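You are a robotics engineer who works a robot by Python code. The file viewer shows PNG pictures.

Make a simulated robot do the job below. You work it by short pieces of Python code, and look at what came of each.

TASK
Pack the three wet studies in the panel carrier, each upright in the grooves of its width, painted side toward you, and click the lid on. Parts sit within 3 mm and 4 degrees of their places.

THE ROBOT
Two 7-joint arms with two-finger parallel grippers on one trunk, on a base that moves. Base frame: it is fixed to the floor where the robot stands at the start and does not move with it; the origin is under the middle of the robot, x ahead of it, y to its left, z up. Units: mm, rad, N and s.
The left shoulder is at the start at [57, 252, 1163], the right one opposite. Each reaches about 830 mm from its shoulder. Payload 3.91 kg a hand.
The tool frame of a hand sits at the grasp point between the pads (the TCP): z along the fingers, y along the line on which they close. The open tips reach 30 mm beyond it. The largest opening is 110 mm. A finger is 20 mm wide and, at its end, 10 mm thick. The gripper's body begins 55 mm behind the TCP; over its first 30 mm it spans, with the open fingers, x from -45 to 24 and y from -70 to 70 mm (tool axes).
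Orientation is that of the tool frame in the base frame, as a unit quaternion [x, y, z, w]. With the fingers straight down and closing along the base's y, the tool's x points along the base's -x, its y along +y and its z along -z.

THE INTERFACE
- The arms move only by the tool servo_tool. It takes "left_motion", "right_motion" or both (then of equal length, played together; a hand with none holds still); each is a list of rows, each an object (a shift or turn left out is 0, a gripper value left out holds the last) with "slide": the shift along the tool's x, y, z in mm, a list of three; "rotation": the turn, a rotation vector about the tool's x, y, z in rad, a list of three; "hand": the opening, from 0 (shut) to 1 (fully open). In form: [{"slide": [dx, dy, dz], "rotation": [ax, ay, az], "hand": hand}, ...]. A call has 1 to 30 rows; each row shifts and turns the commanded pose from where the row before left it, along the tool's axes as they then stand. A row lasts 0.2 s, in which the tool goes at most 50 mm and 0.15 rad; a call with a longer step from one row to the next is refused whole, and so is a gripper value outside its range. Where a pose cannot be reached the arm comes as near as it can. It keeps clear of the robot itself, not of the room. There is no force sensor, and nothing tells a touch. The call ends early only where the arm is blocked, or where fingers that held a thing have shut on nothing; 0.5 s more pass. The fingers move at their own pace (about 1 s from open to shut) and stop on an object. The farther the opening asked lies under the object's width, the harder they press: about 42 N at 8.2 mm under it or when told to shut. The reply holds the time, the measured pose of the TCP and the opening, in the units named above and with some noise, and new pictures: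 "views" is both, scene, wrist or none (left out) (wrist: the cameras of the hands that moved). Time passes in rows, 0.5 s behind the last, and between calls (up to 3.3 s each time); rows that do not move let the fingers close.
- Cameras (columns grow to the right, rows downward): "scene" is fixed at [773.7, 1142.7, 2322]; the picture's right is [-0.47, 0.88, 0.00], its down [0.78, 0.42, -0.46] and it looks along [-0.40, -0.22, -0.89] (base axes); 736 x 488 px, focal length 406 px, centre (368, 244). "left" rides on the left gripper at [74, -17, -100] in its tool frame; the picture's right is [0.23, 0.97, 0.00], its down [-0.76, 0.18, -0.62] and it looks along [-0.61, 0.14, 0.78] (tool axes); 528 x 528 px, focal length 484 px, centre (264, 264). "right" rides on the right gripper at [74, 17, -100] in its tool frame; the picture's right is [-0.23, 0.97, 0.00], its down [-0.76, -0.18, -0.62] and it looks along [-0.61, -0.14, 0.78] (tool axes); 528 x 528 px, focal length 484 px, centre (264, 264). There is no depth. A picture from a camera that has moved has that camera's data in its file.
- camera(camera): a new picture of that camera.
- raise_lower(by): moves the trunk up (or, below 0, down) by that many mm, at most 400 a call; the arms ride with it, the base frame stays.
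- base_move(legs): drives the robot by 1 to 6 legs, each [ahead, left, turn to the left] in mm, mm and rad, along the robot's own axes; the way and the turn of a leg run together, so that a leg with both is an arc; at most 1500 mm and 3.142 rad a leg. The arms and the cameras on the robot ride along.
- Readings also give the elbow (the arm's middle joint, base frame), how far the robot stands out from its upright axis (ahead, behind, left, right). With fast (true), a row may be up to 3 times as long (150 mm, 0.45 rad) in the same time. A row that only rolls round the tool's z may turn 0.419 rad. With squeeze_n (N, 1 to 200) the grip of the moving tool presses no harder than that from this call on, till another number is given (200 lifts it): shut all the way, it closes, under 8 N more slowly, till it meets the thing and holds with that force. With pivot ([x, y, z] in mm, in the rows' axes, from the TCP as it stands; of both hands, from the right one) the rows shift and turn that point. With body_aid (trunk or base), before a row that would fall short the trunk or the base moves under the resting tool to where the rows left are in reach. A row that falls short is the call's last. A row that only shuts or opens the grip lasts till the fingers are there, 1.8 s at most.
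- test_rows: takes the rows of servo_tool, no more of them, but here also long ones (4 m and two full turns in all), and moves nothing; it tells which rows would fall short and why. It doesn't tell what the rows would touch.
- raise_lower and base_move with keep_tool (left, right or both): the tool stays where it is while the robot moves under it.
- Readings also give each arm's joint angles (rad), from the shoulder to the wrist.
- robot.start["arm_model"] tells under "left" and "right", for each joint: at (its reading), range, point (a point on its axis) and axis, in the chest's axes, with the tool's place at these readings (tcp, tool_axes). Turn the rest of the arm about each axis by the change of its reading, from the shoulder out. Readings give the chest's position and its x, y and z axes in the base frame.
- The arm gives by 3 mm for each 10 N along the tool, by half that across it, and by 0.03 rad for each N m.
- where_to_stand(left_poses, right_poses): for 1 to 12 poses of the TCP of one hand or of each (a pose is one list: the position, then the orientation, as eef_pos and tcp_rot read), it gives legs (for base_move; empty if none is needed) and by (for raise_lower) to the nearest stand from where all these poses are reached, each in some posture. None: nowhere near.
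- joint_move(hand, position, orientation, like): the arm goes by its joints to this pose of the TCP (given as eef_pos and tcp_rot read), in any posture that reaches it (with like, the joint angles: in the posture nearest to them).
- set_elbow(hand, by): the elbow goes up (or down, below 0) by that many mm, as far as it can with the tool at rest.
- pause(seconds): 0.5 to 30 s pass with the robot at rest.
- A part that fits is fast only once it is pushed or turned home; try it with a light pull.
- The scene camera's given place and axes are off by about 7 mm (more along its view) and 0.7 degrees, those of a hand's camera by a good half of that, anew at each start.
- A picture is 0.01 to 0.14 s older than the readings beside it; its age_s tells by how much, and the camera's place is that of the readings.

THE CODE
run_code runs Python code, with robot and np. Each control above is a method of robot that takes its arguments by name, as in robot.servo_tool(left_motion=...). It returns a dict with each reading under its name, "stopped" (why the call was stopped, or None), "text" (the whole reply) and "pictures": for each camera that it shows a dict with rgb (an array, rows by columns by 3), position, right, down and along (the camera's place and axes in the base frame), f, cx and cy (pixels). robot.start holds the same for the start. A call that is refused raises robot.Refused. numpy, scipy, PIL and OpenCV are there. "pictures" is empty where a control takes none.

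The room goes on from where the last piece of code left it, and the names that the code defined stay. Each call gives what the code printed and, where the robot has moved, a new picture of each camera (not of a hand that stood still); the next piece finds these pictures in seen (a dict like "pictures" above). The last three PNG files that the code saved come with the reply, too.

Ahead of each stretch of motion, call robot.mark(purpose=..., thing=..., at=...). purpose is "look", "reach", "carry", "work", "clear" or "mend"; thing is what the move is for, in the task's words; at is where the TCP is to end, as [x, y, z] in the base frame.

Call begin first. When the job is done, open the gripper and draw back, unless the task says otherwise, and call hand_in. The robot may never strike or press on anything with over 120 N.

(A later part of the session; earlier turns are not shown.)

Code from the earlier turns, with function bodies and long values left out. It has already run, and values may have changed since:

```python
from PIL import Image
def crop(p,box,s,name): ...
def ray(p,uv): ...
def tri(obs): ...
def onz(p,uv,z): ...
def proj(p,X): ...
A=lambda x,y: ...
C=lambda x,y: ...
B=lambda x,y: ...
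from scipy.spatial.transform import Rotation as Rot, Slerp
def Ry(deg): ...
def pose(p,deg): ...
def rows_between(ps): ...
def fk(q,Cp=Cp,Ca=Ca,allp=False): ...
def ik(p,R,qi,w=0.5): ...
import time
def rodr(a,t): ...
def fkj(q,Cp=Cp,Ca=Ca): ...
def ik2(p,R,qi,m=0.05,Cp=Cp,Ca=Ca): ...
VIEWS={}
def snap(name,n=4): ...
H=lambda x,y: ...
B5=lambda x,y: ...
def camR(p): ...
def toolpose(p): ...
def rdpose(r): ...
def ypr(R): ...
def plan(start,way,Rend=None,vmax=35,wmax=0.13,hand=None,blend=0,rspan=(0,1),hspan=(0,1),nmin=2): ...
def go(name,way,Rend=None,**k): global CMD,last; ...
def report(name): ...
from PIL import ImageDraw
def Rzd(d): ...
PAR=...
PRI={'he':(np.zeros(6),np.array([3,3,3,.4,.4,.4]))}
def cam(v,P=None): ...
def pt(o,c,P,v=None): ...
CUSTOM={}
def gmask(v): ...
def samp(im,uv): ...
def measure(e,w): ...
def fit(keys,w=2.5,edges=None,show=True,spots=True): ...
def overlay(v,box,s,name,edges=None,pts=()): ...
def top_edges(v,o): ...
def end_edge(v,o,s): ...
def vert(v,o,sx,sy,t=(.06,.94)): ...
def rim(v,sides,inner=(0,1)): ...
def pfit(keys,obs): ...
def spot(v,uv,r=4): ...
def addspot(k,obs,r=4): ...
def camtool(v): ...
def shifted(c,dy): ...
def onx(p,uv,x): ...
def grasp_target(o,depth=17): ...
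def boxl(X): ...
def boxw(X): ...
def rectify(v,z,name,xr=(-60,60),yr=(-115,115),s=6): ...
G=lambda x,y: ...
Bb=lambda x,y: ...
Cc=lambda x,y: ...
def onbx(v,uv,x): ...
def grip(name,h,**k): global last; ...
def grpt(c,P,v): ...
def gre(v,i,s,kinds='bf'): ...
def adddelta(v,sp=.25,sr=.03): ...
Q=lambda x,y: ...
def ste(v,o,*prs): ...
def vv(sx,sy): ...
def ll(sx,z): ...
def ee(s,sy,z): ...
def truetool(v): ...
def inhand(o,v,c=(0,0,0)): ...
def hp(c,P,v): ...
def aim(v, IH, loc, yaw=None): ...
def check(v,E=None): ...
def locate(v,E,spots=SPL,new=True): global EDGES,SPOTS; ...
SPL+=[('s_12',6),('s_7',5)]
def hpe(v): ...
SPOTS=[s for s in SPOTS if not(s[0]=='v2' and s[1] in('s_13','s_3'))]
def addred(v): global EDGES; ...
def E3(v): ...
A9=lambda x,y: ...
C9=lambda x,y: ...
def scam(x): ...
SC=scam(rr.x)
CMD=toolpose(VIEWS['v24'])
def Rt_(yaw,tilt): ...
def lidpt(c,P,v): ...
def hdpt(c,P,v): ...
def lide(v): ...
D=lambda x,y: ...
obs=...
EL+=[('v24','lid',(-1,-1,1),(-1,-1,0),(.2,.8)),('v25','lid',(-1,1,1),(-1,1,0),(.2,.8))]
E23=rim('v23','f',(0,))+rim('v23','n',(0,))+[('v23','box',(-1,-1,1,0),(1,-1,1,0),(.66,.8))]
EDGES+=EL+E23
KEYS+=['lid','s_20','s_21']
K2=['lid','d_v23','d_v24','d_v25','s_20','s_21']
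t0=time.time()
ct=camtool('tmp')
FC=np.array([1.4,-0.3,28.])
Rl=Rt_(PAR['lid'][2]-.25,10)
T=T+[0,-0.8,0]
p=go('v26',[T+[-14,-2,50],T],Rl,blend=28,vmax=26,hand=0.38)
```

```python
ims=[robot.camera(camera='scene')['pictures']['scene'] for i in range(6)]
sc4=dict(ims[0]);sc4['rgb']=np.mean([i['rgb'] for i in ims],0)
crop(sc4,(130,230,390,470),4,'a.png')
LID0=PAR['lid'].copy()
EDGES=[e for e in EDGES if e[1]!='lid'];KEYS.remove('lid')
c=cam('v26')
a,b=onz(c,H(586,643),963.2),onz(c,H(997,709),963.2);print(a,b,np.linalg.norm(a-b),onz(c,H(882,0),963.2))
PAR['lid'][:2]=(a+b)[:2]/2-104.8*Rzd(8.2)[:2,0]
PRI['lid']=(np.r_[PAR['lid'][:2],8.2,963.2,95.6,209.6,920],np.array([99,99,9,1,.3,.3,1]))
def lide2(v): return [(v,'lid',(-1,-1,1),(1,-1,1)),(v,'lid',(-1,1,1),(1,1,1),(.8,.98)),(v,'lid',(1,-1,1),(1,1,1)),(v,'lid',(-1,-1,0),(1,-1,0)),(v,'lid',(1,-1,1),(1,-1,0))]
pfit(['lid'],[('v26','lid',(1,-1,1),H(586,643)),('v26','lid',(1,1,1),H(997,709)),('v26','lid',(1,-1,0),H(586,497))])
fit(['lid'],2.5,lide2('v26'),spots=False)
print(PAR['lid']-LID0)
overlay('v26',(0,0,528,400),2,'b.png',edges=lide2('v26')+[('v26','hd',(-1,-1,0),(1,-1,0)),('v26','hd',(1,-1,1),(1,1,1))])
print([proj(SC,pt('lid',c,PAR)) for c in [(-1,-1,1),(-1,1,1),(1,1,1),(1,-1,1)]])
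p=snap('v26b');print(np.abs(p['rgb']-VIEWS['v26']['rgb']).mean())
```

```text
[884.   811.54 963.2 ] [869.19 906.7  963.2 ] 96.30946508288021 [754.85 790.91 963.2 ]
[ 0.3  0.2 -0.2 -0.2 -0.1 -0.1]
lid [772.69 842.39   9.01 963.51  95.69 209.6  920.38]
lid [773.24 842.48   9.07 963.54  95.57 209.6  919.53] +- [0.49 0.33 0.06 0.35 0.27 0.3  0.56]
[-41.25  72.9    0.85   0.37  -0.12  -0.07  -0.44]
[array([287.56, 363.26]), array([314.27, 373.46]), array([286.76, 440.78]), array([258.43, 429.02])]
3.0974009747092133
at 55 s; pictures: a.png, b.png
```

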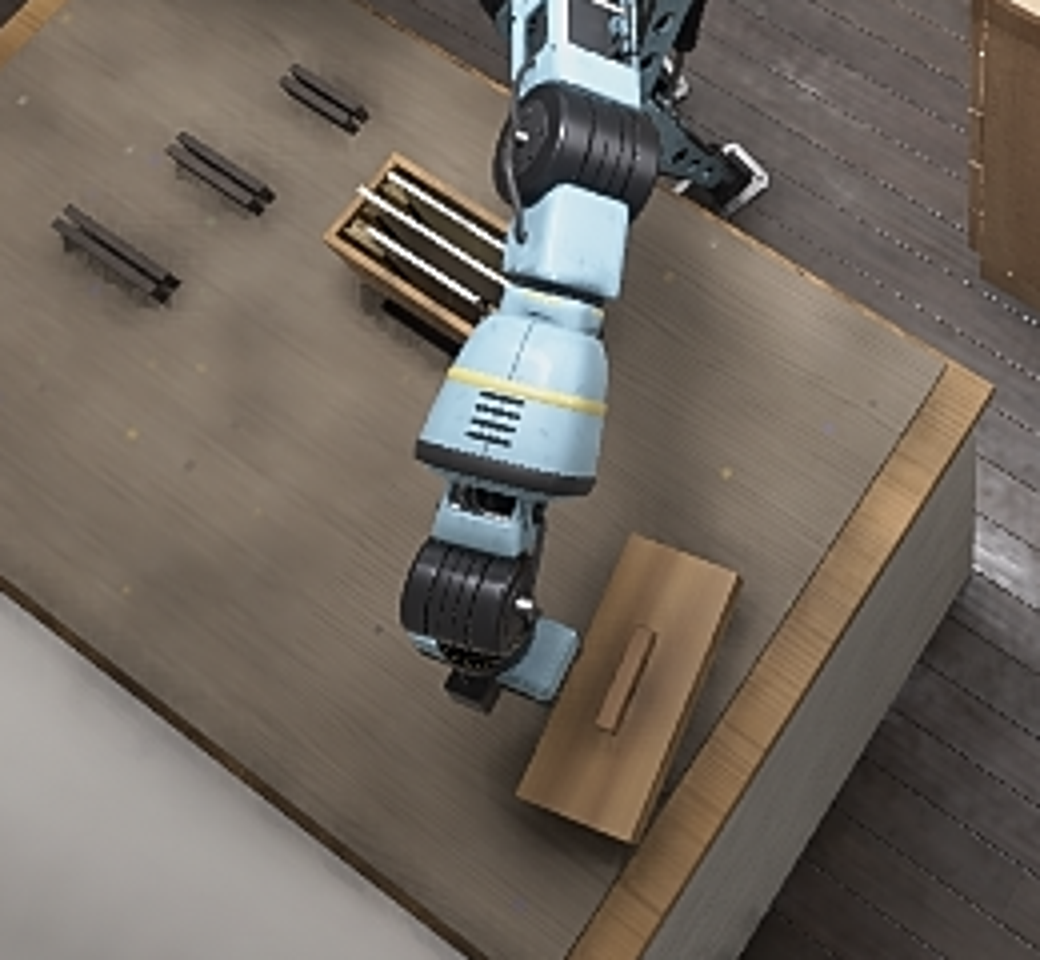

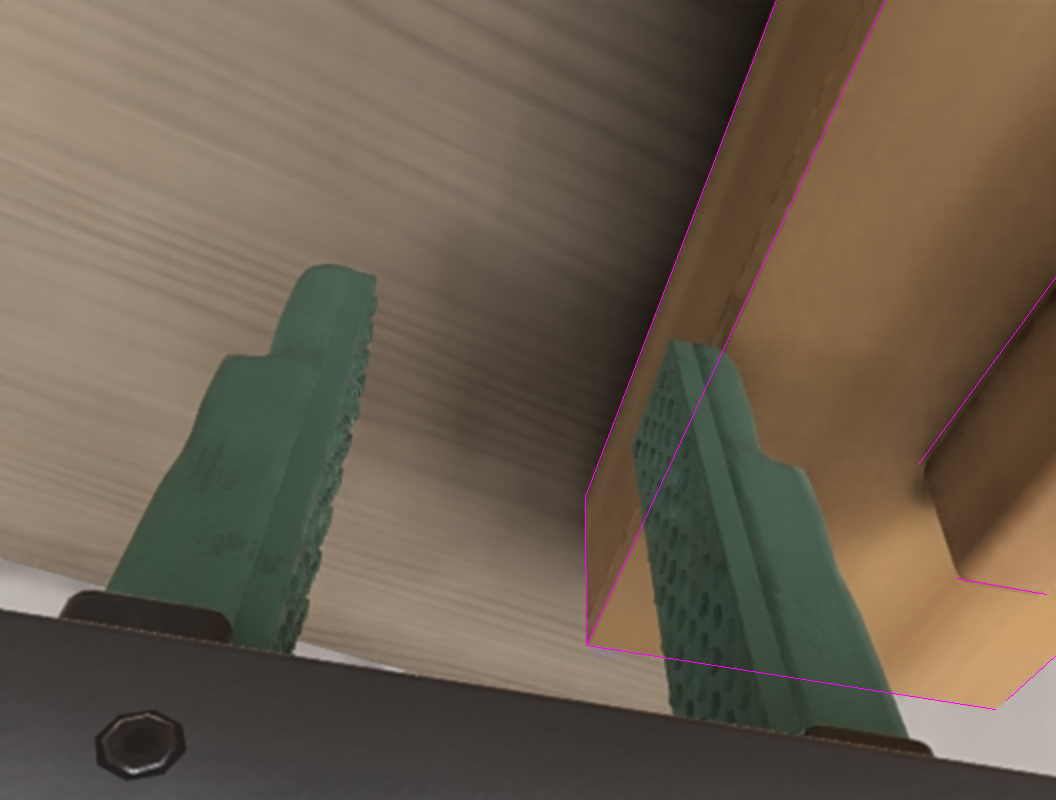

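```python
p_,R_=truetool('v26')
Rd=Rt_(PAR['lid'][2],10)
T=np.r_[PAR['lid'][:2],PAR['lid'][3]+4.2]+Rzd(9)@np.array([1.5,0,0])-Rd@FC
Tc=T+(CMD[0]-p_);print(T,Tc)
robot.mark(purpose='mend',thing='lid',at=[float(v) for v in T])
p=go('v27',[CMD[0]+[-6,8,44],Tc+[0,0,46],Tc],Rd@R_.T@CMD[1],blend=[24,20],vmax=26)
if p: overlay('v27',(0,0,528,400),2,'a.png',edges=lide('v27')[:2]+lide('v27')[3:4])
```

```text
[771.23 842.46 995.56] [770.63 842.09 994.7 ]
v27 t 56.9 stopped None width 41.7 q [-0.489, 1.936, 0.302, 0.641, 2.269, -1.22, -0.253]
 cmd [770.63 842.09 994.7 ] [  8.72 -10.11  -0.17]
 cam [771.06 842.85 994.  ] [  8.77 -10.31   0.15]
 rd  [769.3 842.8 994.3] [  8.74 -10.37   0.13]
at 57 s; pictures: scene, left, a.png
```

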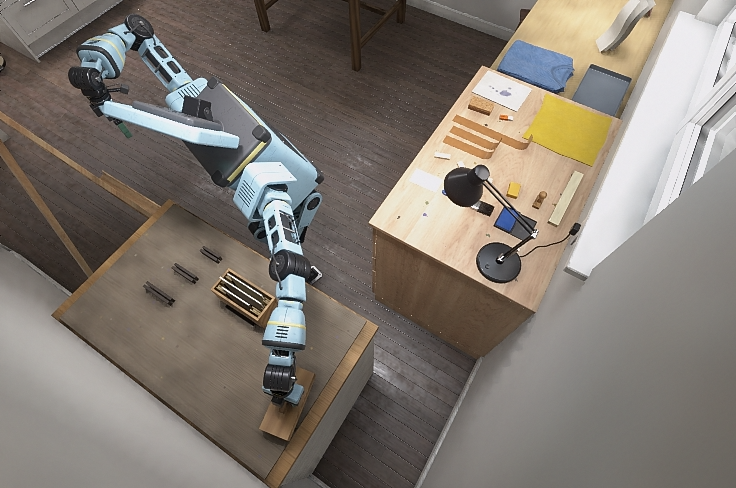

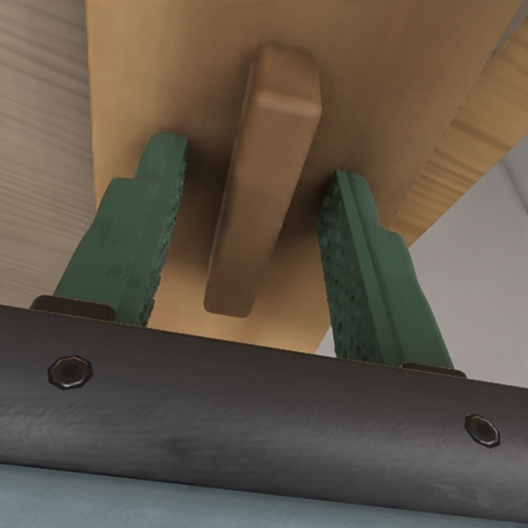

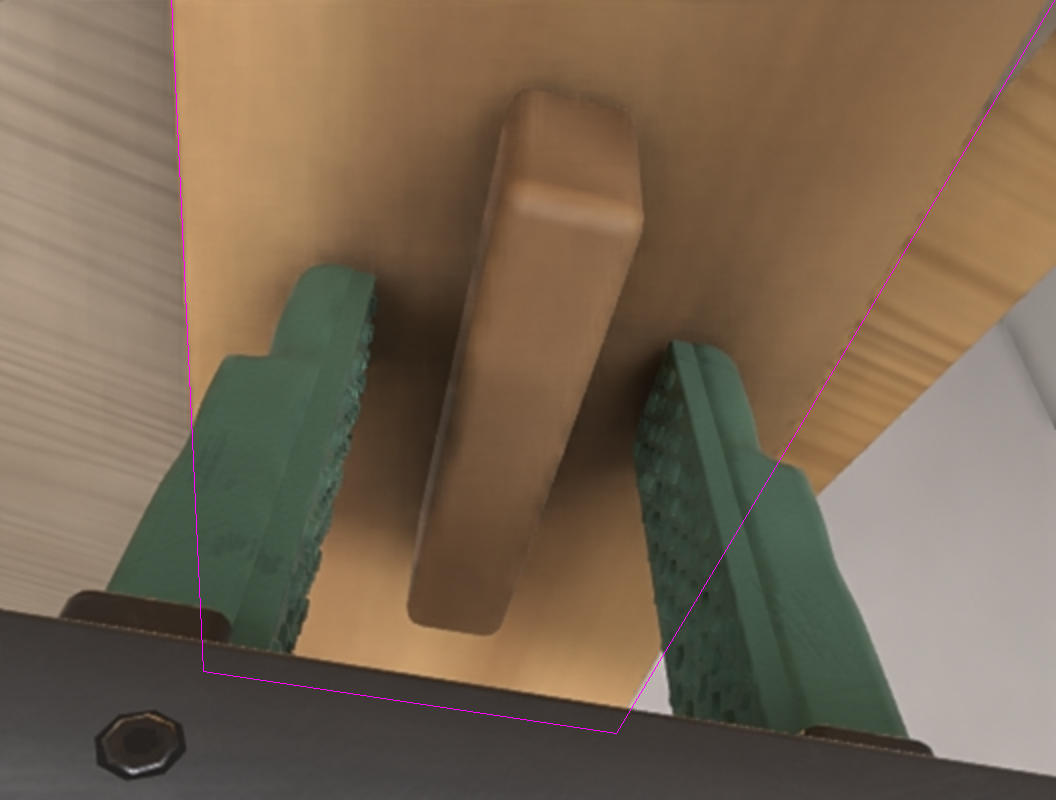

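```python
robot.mark(purpose='reach',thing='lid',at=[float(v) for v in CMD[0]])
p=grip('v28',0.0)
LID1=PAR['lid'].copy()
# handle ends as seen against the whole lid (before it moved)
PAR['lid']=LID0.copy()
def lidl(X): return Rzd(PAR['lid'][2]).T@(X-PAR['lid'][[0,1,3]])
def edgepts(e,z,w=3):
    m=measure(e,w);return np.array([lidl(onz(cam(e[0]),u,PAR['lid'][3]+z)) for u in m])
def hde(v): return [(v,'hd',(-1,-1,0),(-1,1,0),(.3,.7)),(v,'hd',(1,-1,1),(1,1,1),(.3,.7))]
for v in ('v24','v25'):
    print(v,edgepts(hde(v)[0],0)[:,0],edgepts(hde(v)[1],24.9)[:,0])
PAR['lid']=LID1.copy()
print('v26',edgepts(hde('v26')[1],24.9).reshape(-1,3)[:,0])
for v in ('v27','v28'):
    print(v,edgepts(hde(v)[0],0,6).reshape(-1,3)[:,0],edgepts(hde(v)[1],24.9,5).reshape(-1,3)[:,0])
    for e in lide(v)[:2]: print(edgepts(e,0,4)[::3,:2].T)
overlay('v28',(0,0,528,400),2,'a.png',edges=lide('v28')[:2]+hde('v28'))
```

```text
v28 t 57.7 stopped None width 15.6 q [-0.489, 1.934, 0.304, 0.641, 2.269, -1.22, -0.255]
 cmd [770.63 842.09 994.7 ] [  8.72 -10.11  -0.17]
 cam [770.86 843.07 994.87] [  8.7  -10.38  -0.02]
 rd  [769.4 842.5 994.2] [  8.75 -10.36   0.01]
v24 [-38.83 -38.76 -38.62] [38.51 38.43 38.34]
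v25 [-37.19 -37.25] [40.44 40.44 39.03]
v26 [39.6  39.6  39.56]
v27 [-38.29 -39.55 -39.77 -39.91] [39.09 39.15 39.09]
[[-37.2  -27.99 -17.53  -5.67   8.02]
 [-47.83 -47.78 -47.86 -47.73 -47.76]]
[[-60.49 -50.59 -35.08 -21.14  79.24]
 [ 47.    46.87  46.72  46.94  46.92]]
v28 [-37.97 -37.89 -39.46 -39.73] [40.39 40.33]
[[-37.41 -28.19 -17.71  -5.8    7.9   23.78  42.48  64.89]
 [-47.1  -47.04 -47.12 -47.13 -47.16 -47.05 -47.02 -47.21]]
[[-60.19 -46.56 -30.15  -4.04  30.62]
 [ 48.45  48.54  48.53  48.98  48.3 ]]
at 58 s; pictures: scene, left, a.png
```

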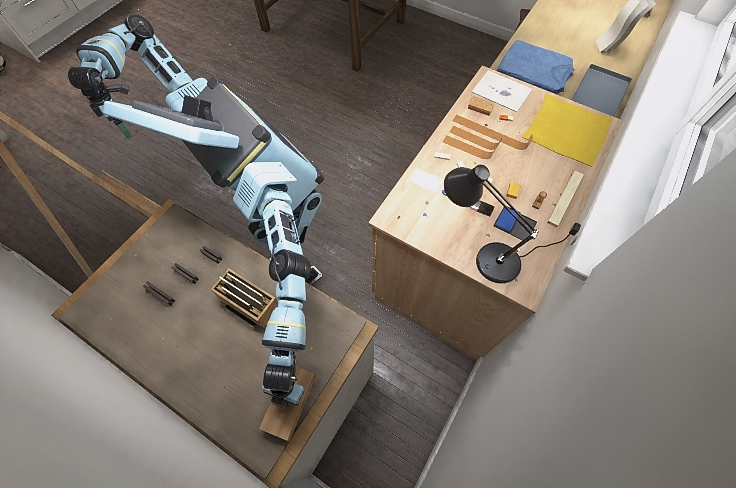

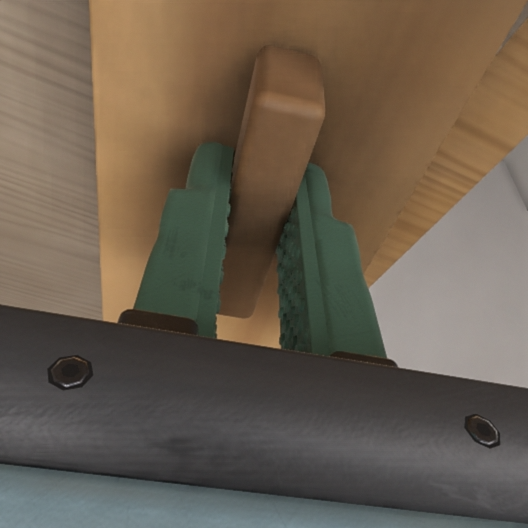

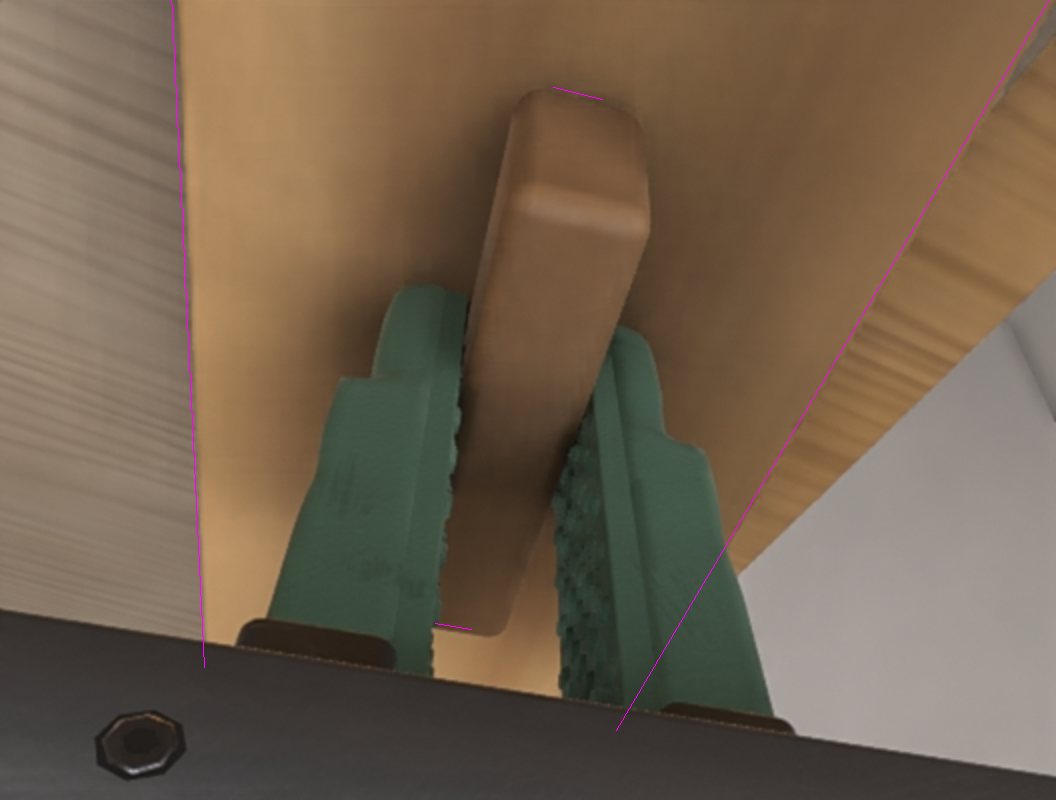

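```python
p_,R_=truetool('v28')
LP=R_.T@(LID1[[0,1,3]]+Rzd(LID1[2])@np.array([.6,.7,0])-p_);LR=R_.T@Rzd(LID1[2]);LH=43.6
print(LP)
Rd=Rzd(PAR['box'][2]-90+0.15)@LR.T
T=boxw([0.3,-0.8,LH+47])-Rd@LP;print(T,ypr(Rd))
robot.mark(purpose='carry',thing='lid',at=[float(v) for v in T-[0,0,47]])
p=go('v29',[CMD[0]+[-4,-4,60],(695,740,T[2]+14),T+[0,0,16],T],Rd,blend=[30,50,8],vmax=32,rspan=(.08,.93))
if p: crop(p,(0,0,528,400),2,'a.png')
```

```text
[ 2.83 -0.24 31.33]
[ 562.72  529.12 1138.7 ] [-93.43 -10.38  -0.02]
v29 t 62.0 stopped None width 15.6 q [0.965, 1.869, -0.194, 2.068, 2.114, -1.635, -0.81]
 cmd [ 562.72  529.12 1138.7 ] [-93.43 -10.38  -0.02]
 cam [ 562.89  529.75 1138.23] [-93.35 -10.58  -0.18]
 rd  [ 563.2  528.7 1139.1] [-93.25 -10.55  -0.03]
at 62 s; pictures: scene, left, a.png
```

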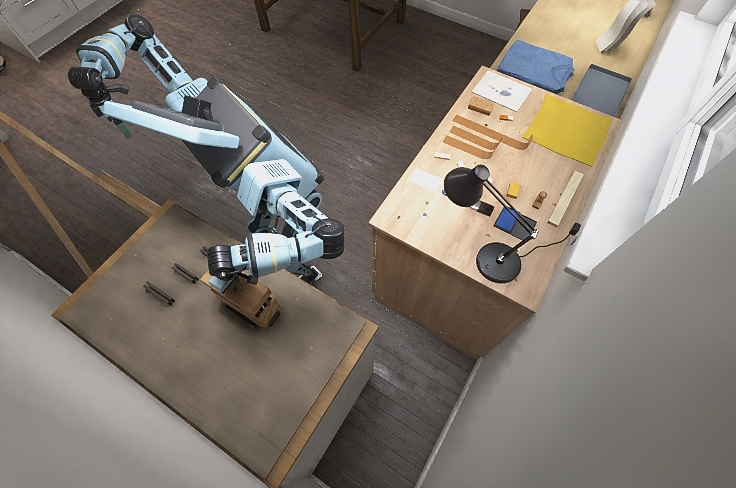

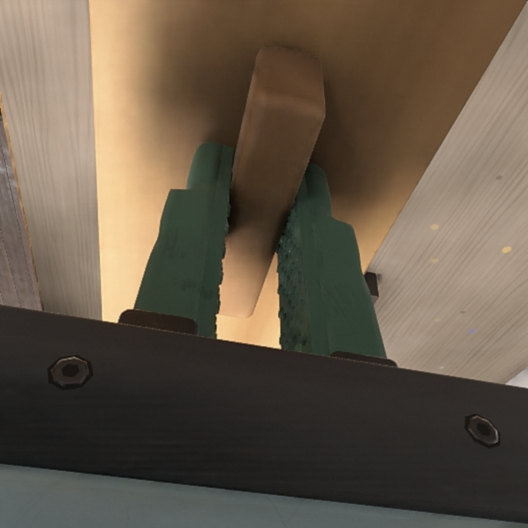

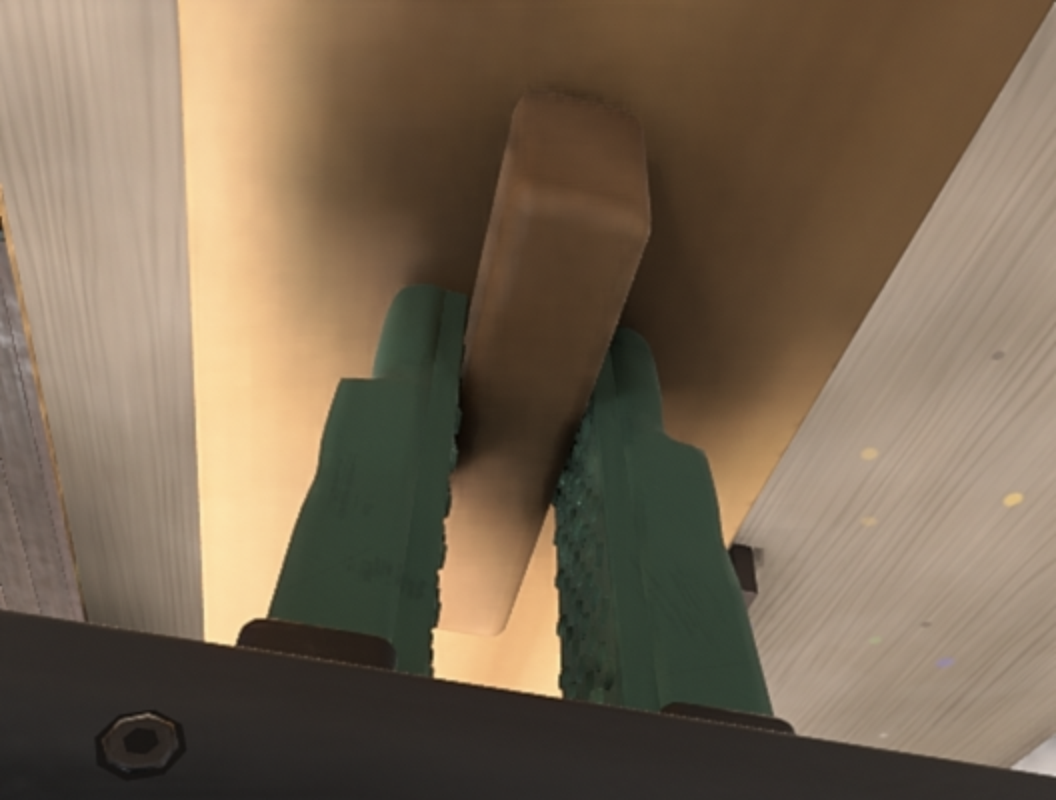

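```python
# the table top's near edge (grey against the wooden trim) as one more landmark
X=[boxl(onz(cam('v5'),H(*u),PAR['tz'][0])) for u in [(92,20),(104,320),(119,600)]];print(X)
PAR['te']=np.array([np.mean([x[0] for x in X]),0.])
CUSTOM['te']=lambda c,P,v: np.r_[(Rzd(P['box'][2])@np.array([P['te'][0]+np.radians(P['te'][1])*c[0],c[0],0]))[:2]+P['box'][:2],P['tz']]
def tee(v): return [(v,'te',(-400,),(150,))]
def tepts(v):
    c=cam(v);out=[]
    for y in np.arange(-380,60,30):
        xs=np.arange(-6,6,.1)+PAR['te'][0]
        P=np.array([[boxw([x,y+dy,PAR['tz'][0]-PAR['box'][3]]) for x in xs] for dy in (-10,-5,0,5,10)]);uv=proj(c,P)
        if uv.min()<1 or uv[...,1].max()>300: continue
        s=samp(c['rgb'],uv).mean(0);g=s[:,0]-s[:,2];g=np.maximum(0,g-(g.max()+np.median(g))/2);out.append((y,(g*xs).sum()/g.sum()))
    return np.array(out).T
adddelta('v29',.9,.08)
def locspots(v):
    for k,r_ in SPL+[('s_18',4),('s_16',3)]:
        uv=proj(cam(v),np.r_[PAR[k],PAR['tz']])
        if (uv>8).all() and (uv<520).all() and not gmask(v)[int(uv[1]),int(uv[0])] and (uv[0]>535-uv[1]*.585 or uv[0]<82): addspot(k,[(v,uv)],r_+1)
    fit(['d_'+v],1,[])
locspots('v29')
for v in ('v5','v6','v7','v13','v29'): print(v,tepts(v))
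PAR['hl']=np.zeros(4) # in-hand change: y, z, yaw, pitch
def hl(c,P,v):
    p_,R_=truetool(v);q=P['hl'];x=np.array([c[0]*104.8,c[1]*47.8,0 if c[2] else -LH])
    return p_+R_@(LP+LR@(Rot.from_euler('zy',q[2:],degrees=True).apply(x)+[0,q[0],q[1]]))
CUSTOM['hl']=hl
def hle(v): return [(v,'hl',(-1,-1,1),(1,-1,1)),(v,'hl',(-1,1,1),(1,1,1))]
def lidcheck(v):
    fit(['hl'],2.5,hle(v),spots=False)
    cs=np.array([boxl(pt('hl',c,PAR,v)) for c in [(-1,-1,0),(-1,1,0),(1,1,0),(1,-1,0)]]);print(cs,cs.mean(0));return cs
cs=lidcheck('v29')
def scene(name,v=None,box=(190,245,300,340)):
    ims=[robot.camera(camera='scene')['pictures']['scene'] for i in range(6)]
    s=dict(SC);s['rgb']=np.mean([i['rgb'] for i in ims],0);crop(s,box,10,name)
    im=Image.open(name);d=ImageDraw.Draw(im)
    for c in [(-1,-1),(-1,1),(1,1),(1,-1)]:
        u=(proj(SC,pt('box',c+(1,0),PAR))-box[:2])*10;d.ellipse([*(u-3),*(u+3)],outline=(0,255,255))
        if v: u=(proj(SC,pt('hl',c+(1,),PAR,v))-box[:2])*10;d.ellipse([*(u-3),*(u+3)],outline=(255,0,255))
    im.save(name);return s
s_=scene('a.png','v29')
```

```text
[array([-169.7 ,  -33.59, -103.89]), array([-170.4 , -150.61, -103.89]), array([-169.45, -314.6 , -103.89])]
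d_v29 [ 0.3   1.29  0.32 -0.03  0.02  0.01] +- [0.56 0.6  0.68 0.07 0.06 0.07]
   ('v8', 's_7', array([475.02, 129.59])) 2 mean -0.63 sd 0.30
   ('v10', 's_18', array([379.88, 143.4 ])) 2 mean 0.10 sd 0.62
   ('v29', 's_18', array([437.38, 320.05])) 2 mean 0.41 sd 0.48
v5 [[-290.   -260.   -230.   -200.   -170.   -140.   -110.    -80.    -50.  ]
 [-171.63 -171.68 -171.58 -171.65 -171.65 -171.64 -171.57 -171.56 -171.81]]
v6 [[-260.   -230.   -200.   -170.   -140.   -110.    -80.    -50.  ]
 [-171.27 -171.24 -171.28 -171.27 -171.35 -171.24 -171.17 -171.22]]
v7 [[-230.   -200.   -170.   -140.   -110.    -80.  ]
 [-170.7  -170.72 -170.59 -170.68 -170.67 -170.56]]
v13 [[-260.   -230.   -200.   -170.   -140.  ]
 [-170.41 -170.47 -170.49 -170.44 -170.55]]
v29 [[-350.   -320.   -290.   -260.   -230.   -200.  ]
 [-170.71 -170.69 -170.56 -170.64 -170.57 -170.57]]
hl [-0.09  0.02 -0.15 -0.15] +- [0.05 0.13 0.07 0.19]
[[ -47.09  103.17   46.79]
 [  48.51  103.26   46.58]
 [  48.71 -106.33   47.93]
 [ -46.89 -106.42   48.14]] [ 0.81 -1.58 47.36]
at 62 s; pictures: a.png
```

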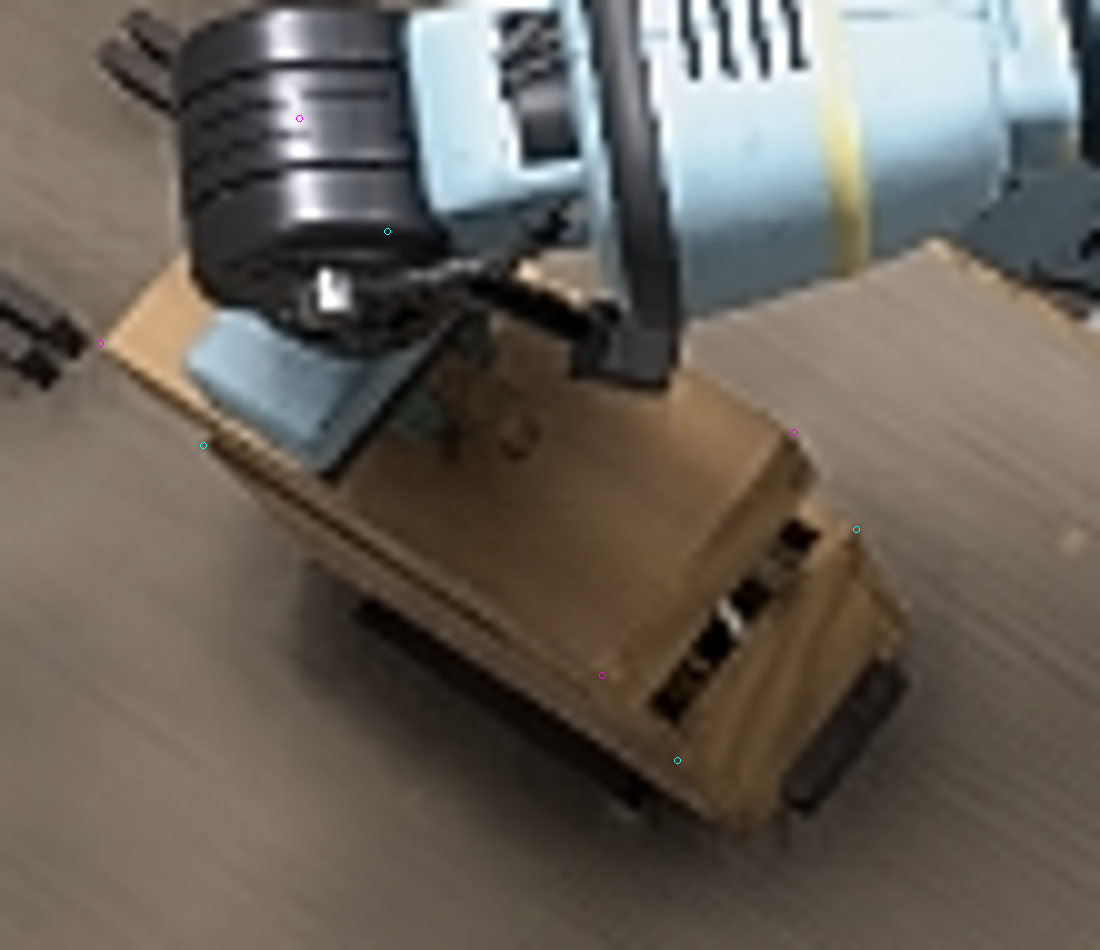

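```python
T=CMD[0]+Rzd(PAR['box'][2])@np.array([-0.6,1.0,-36])
p=go('v30',[np.r_[T[:2],CMD[0][2]-6],T],CMD[1]@Rot.from_euler('y',0.25,degrees=True).as_matrix(),vmax=14)
adddelta('v30',.9,.08);locspots('v30');print(tepts('v30'))
cs=lidcheck('v30');s_=scene('a.png','v30')
```

```text
v30 t 63.2 stopped None width 15.6 q [1.026, 1.878, -0.356, 2.126, 2.053, -1.539, -0.824]
 cmd [ 562.17  530.15 1102.7 ] [-93.43 -10.13  -0.02]
 cam [ 561.7   530.34 1103.23] [-93.45  -9.96   0.05]
 rd  [ 563.   530.8 1101.8] [-93.42  -9.82   0.05]
d_v30 [ 0.91  0.43  0.75  0.02  0.05 -0.03] +- [0.67 0.52 0.81 0.06 0.07 0.07]
   ('v8', 's_7', array([475.02, 129.59])) 2 mean -0.63 sd 0.30
   ('v10', 's_18', array([379.88, 143.4 ])) 2 mean 0.10 sd 0.62
   ('v29', 's_18', array([437.38, 320.05])) 2 mean 0.41 sd 0.48
[[-290.  ]
 [-170.25]]
hl [-0.11 -0.11 -0.19  0.  ] +- [0.05 0.14 0.08 0.21]
[[ -47.44  105.15   11.9 ]
 [  48.16  105.16   12.03]
 [  48.18 -104.43   10.41]
 [ -47.42 -104.44   10.28]] [ 0.37  0.36 11.15]
at 63 s; pictures: scene, left, a.png
```

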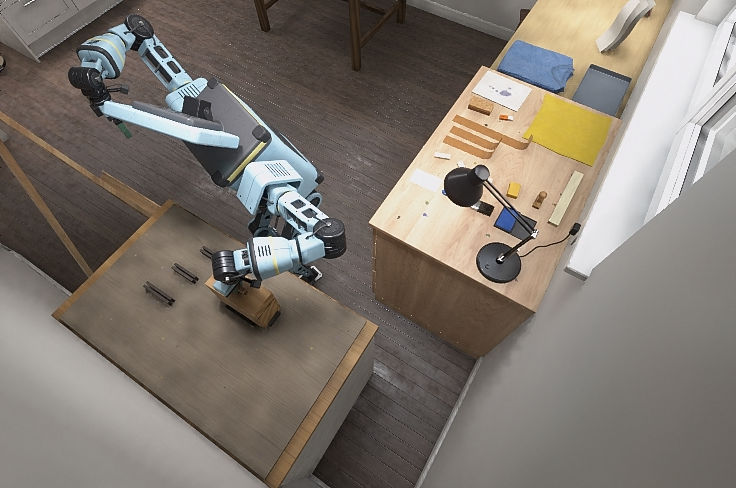

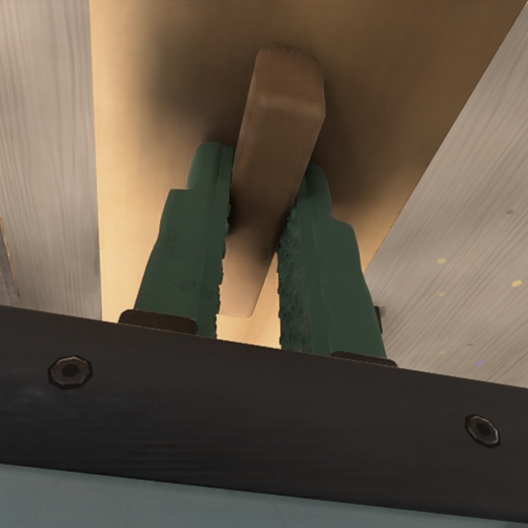

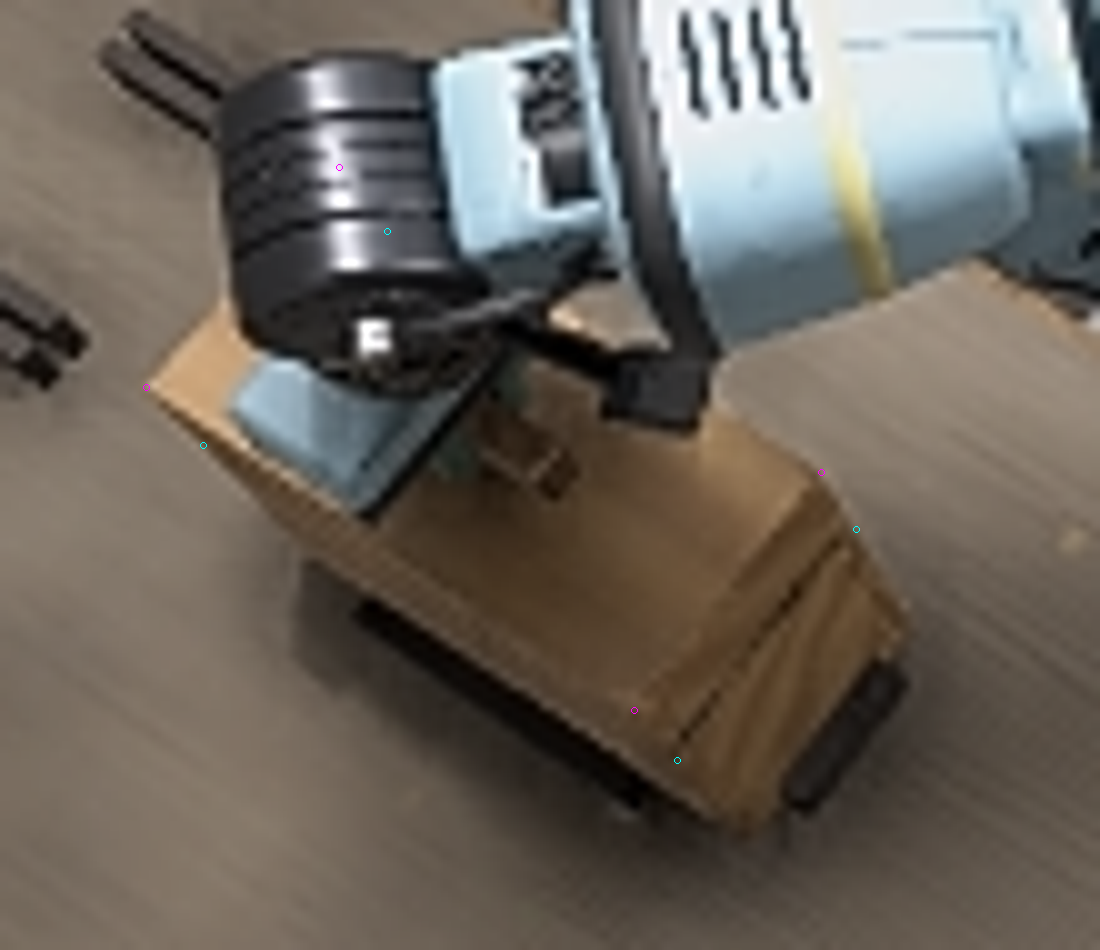

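```python
T=CMD[0]+Rzd(PAR['box'][2])@np.array([-0.2,-0.3,-14.5])
p=go('v31',[T],CMD[1]@Rot.from_euler('y',-0.1,degrees=True).as_matrix(),vmax=5)
adddelta('v31',.9,.08);locspots('v31')
cs=lidcheck('v31');s_=scene('a.png','v31')
```

```text
v31 t 64.3 stopped None width 15.6 q [1.04, 1.885, -0.403, 2.14, 2.044, -1.504, -0.831]
 cmd [ 561.96  529.86 1088.2 ] [-93.43 -10.23  -0.02]
 cam [ 562.56  530.67 1093.19] [-93.28 -10.43   0.13]
 rd  [ 561.2  529.5 1093.2] [-93.26 -10.31   0.05]
d_v31 [-0.06  0.64  1.05  0.02 -0.01 -0.01] +- [0.54 0.53 0.86 0.06 0.06 0.07]
   ('v8', 's_7', array([475.02, 129.59])) 2 mean -0.63 sd 0.30
   ('v10', 's_18', array([379.88, 143.4 ])) 2 mean 0.10 sd 0.62
   ('v29', 's_18', array([437.38, 320.05])) 2 mean 0.41 sd 0.48
hl [-0.14 -0.18 -0.21  0.12] +- [0.05 0.14 0.08 0.21]
[[ -47.71  104.34    1.13]
 [  47.89  104.52    1.35]
 [  48.28 -105.08    1.02]
 [ -47.32 -105.26    0.8 ]] [ 0.28 -0.37  1.07]
at 64 s; pictures: scene, left, a.png
```

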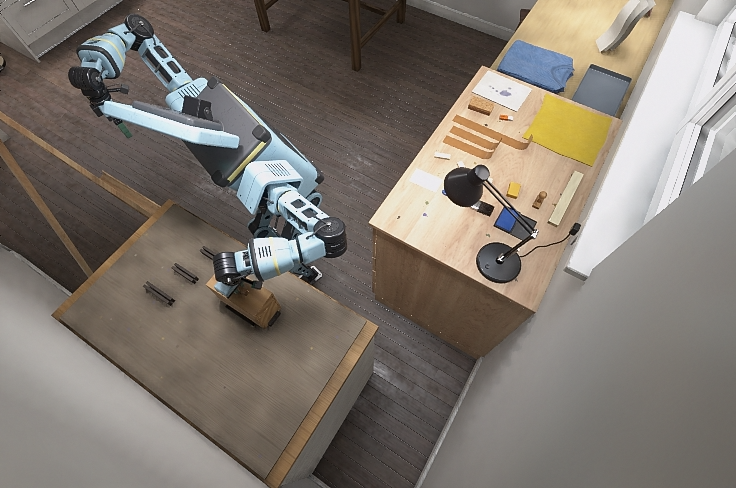

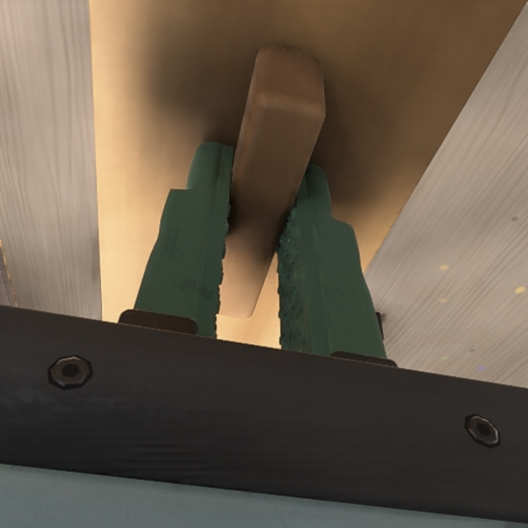

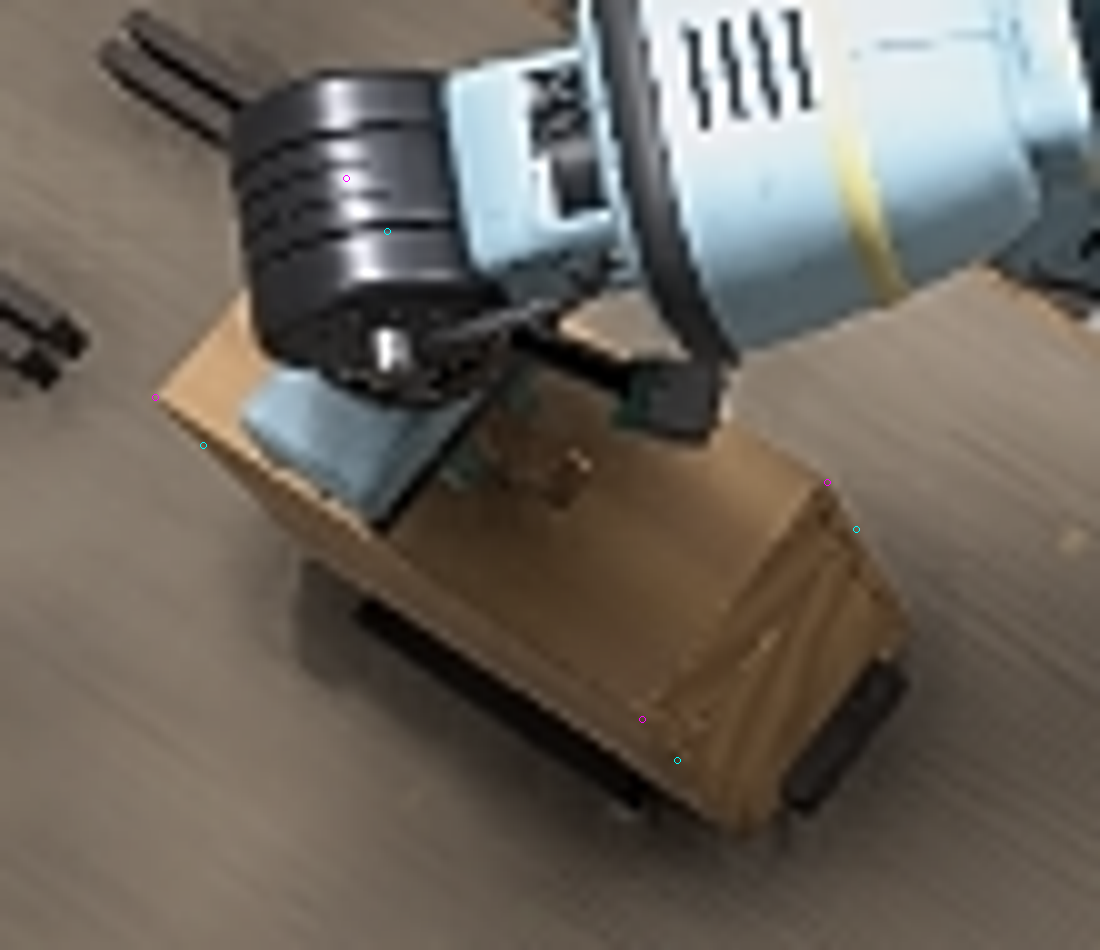

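```python
robot.mark(purpose='work',thing='lid',at=[562,530,1091])
p=go('v32',[CMD[0]+[0,0,-9.5]],None,vmax=4)
adddelta('v32',.9,.08);locspots('v32')
cs=lidcheck('v32');s_=scene('a.png','v32')
for v in ('v31','v32'): print([s[2] for s in SPOTS if s[0]==v][:4])
```

```text
v32 t 65.2 stopped None width 15.6 q [1.04, 1.887, -0.414, 2.136, 2.04, -1.497, -0.836]
 cmd [ 561.96  529.86 1078.7 ] [-93.43 -10.23  -0.02]
 cam [ 563.12  530.08 1091.94] [-93.2  -10.37   0.32]
 rd  [ 562.8  530.7 1092.7] [-93.28 -10.22   0.29]
d_v32 [-0.36  0.17  0.48  0.02 -0.05  0.01] +- [0.58 0.48 0.73 0.06 0.07 0.07]
   ('v8', 's_7', array([475.02, 129.59])) 2 mean -0.63 sd 0.30
   ('v10', 's_18', array([379.88, 143.4 ])) 2 mean 0.10 sd 0.62
   ('v29', 's_18', array([437.38, 320.05])) 2 mean 0.41 sd 0.48
hl [-0.23 -0.18 -0.26 -0.02] +- [0.05 0.14 0.08 0.21]
[[ -47.58  104.36   -0.38]
 [  48.02  104.58    0.13]
 [  48.51 -105.02    0.09]
 [ -47.09 -105.24   -0.41]] [ 0.46 -0.33 -0.14]
[array([444.05, 267.5 ]), array([520.04, 289.94]), array([443.3 , 300.56]), array([514.36, 218.94])]
[array([443.02, 268.57]), array([518.96, 290.83]), array([442.3, 301.5]), array([513.27, 220.06])]
at 65 s; pictures: scene, a.png
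```

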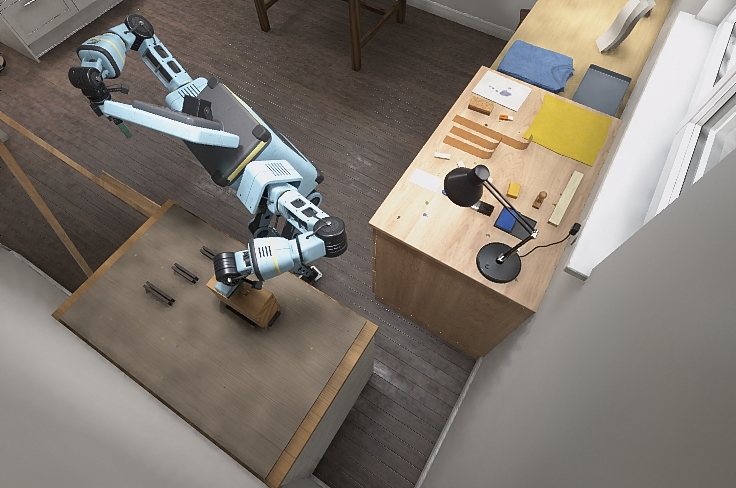

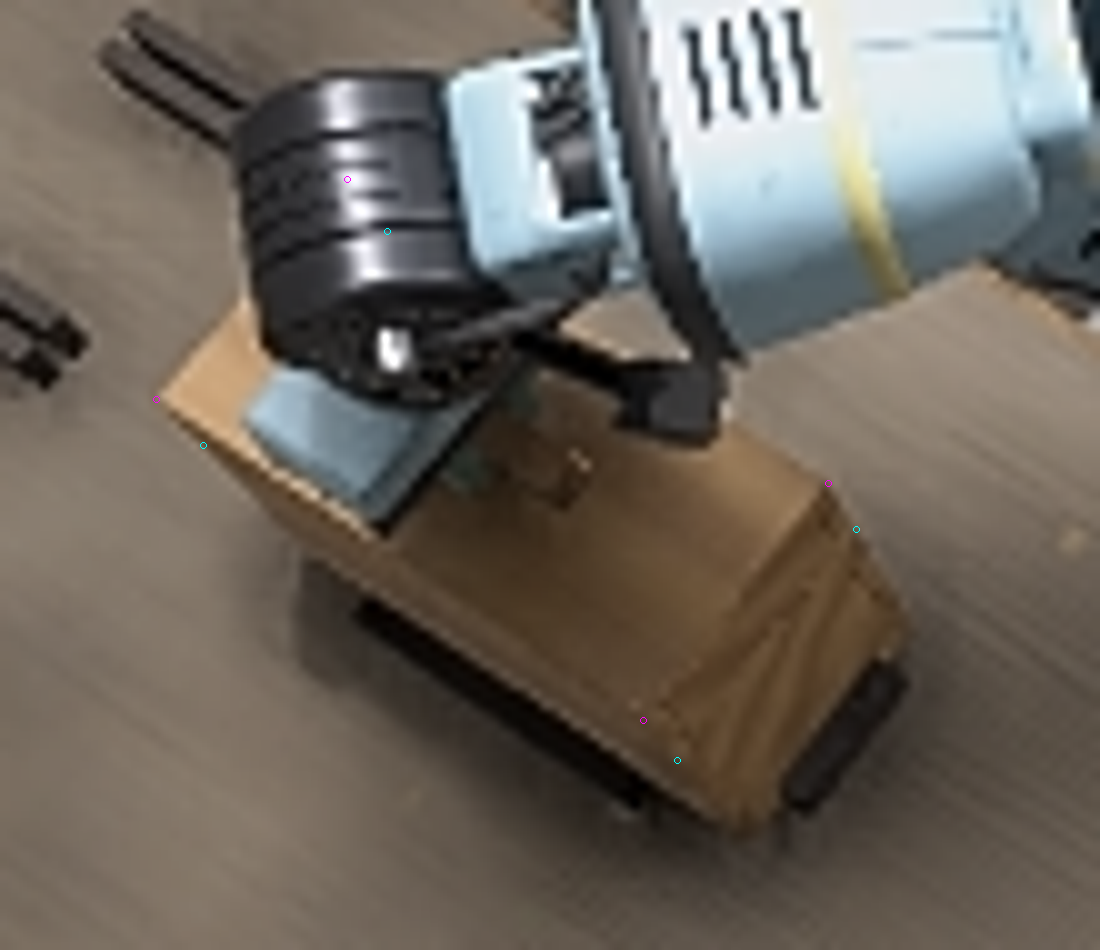

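```python
s32=s_
p=go('v33',[np.r_[CMD[0][:2],1095.4]],None,vmax=7)
adddelta('v33',.9,.08);locspots('v33')
cs=lidcheck('v33');s_=scene('a.png','v33')
for v in ('v31','v32','v33'): print([s[2] for s in SPOTS if s[0]==v][:4])
```

```text
v33 t 66.2 stopped None width 15.6 q [1.04, 1.885, -0.401, 2.14, 2.042, -1.506, -0.831]
 cmd [ 561.96  529.86 1095.4 ] [-93.43 -10.23  -0.02]
 cam [ 563.29  529.22 1092.22] [-93.3  -10.12   0.2 ]
 rd  [ 563.3  530.5 1092.9] [-93.26 -10.15   0.05]
d_v33 [-0.46  0.03 -0.12 -0.03 -0.01 -0.  ] +- [0.55 0.48 0.66 0.06 0.06 0.07]
   ('v8', 's_7', array([475.02, 129.59])) 2 mean -0.63 sd 0.30
   ('v10', 's_18', array([379.88, 143.4 ])) 2 mean 0.10 sd 0.62
   ('v29', 's_18', array([437.38, 320.05])) 2 mean 0.41 sd 0.48
hl [-0.21 -0.17 -0.26 -0.01] +- [0.05 0.14 0.08 0.21]
[[ -47.42  104.3     0.73]
 [  48.18  104.38    1.09]
 [  48.35 -105.22    0.28]
 [ -47.25 -105.29   -0.08]] [ 0.46 -0.46  0.51]
[array([444.05, 267.5 ]), array([520.04, 289.94]), array([443.3 , 300.56]), array([514.36, 218.94])]
[array([443.02, 268.57]), array([518.96, 290.83]), array([442.3, 301.5]), array([513.27, 220.06])]
[array([443.59, 268.83]), array([519.73, 291.16]), array([442.97, 301.84]), array([513.81, 220.24])]
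at 66 s; pictures: scene, a.png
```

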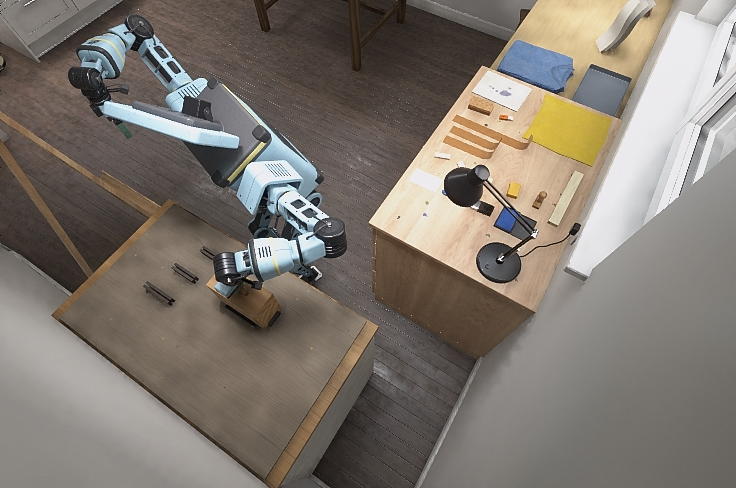

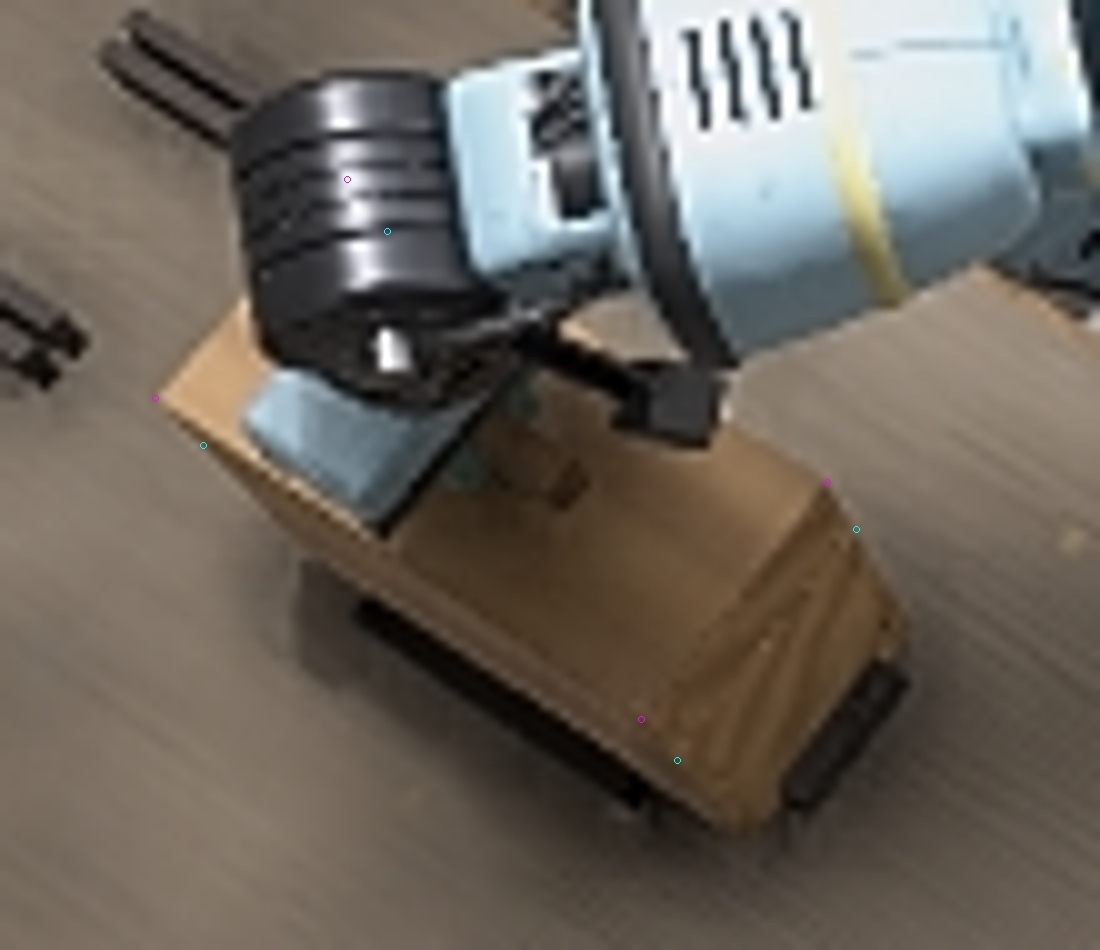

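```python
robot.mark(purpose='clear',thing='lid',at=[545,665,1195])
p=grip('v34',0.45)
p=go('v35',[CMD[0]+[0,10,58],(545,665,1195)],None,blend=28,vmax=32,hand=1.0,hspan=(.25,1))
crop(p,(0,0,528,400),2,'b.png')
s_=scene('a.png')
```

```text
v34 t 67.1 stopped None width 49.6 q [1.037, 1.883, -0.391, 2.138, 2.046, -1.513, -0.827]
 cmd [ 561.96  529.86 1095.4 ] [-93.43 -10.23  -0.02]
 cam [ 560.64  529.59 1095.5 ] [-93.4  -10.06   0.1 ]
 rd  [ 562.2  529.  1095.4] [-93.26 -10.15   0.05]
v35 t 69.2 stopped None width 109.9 q [1.237, 2.107, -0.511, 1.785, 2.192, -1.787, -1.274]
 cmd [ 545.  665. 1195.] [-93.43 -10.23  -0.02]
 cam [ 544.67  663.76 1196.28] [-93.43 -10.28   0.21]
 rd  [ 544.7  664.7 1196.7] [-93.26 -10.15   0.05]
at 69 s; pictures: scene, left, b.png, a.png
```

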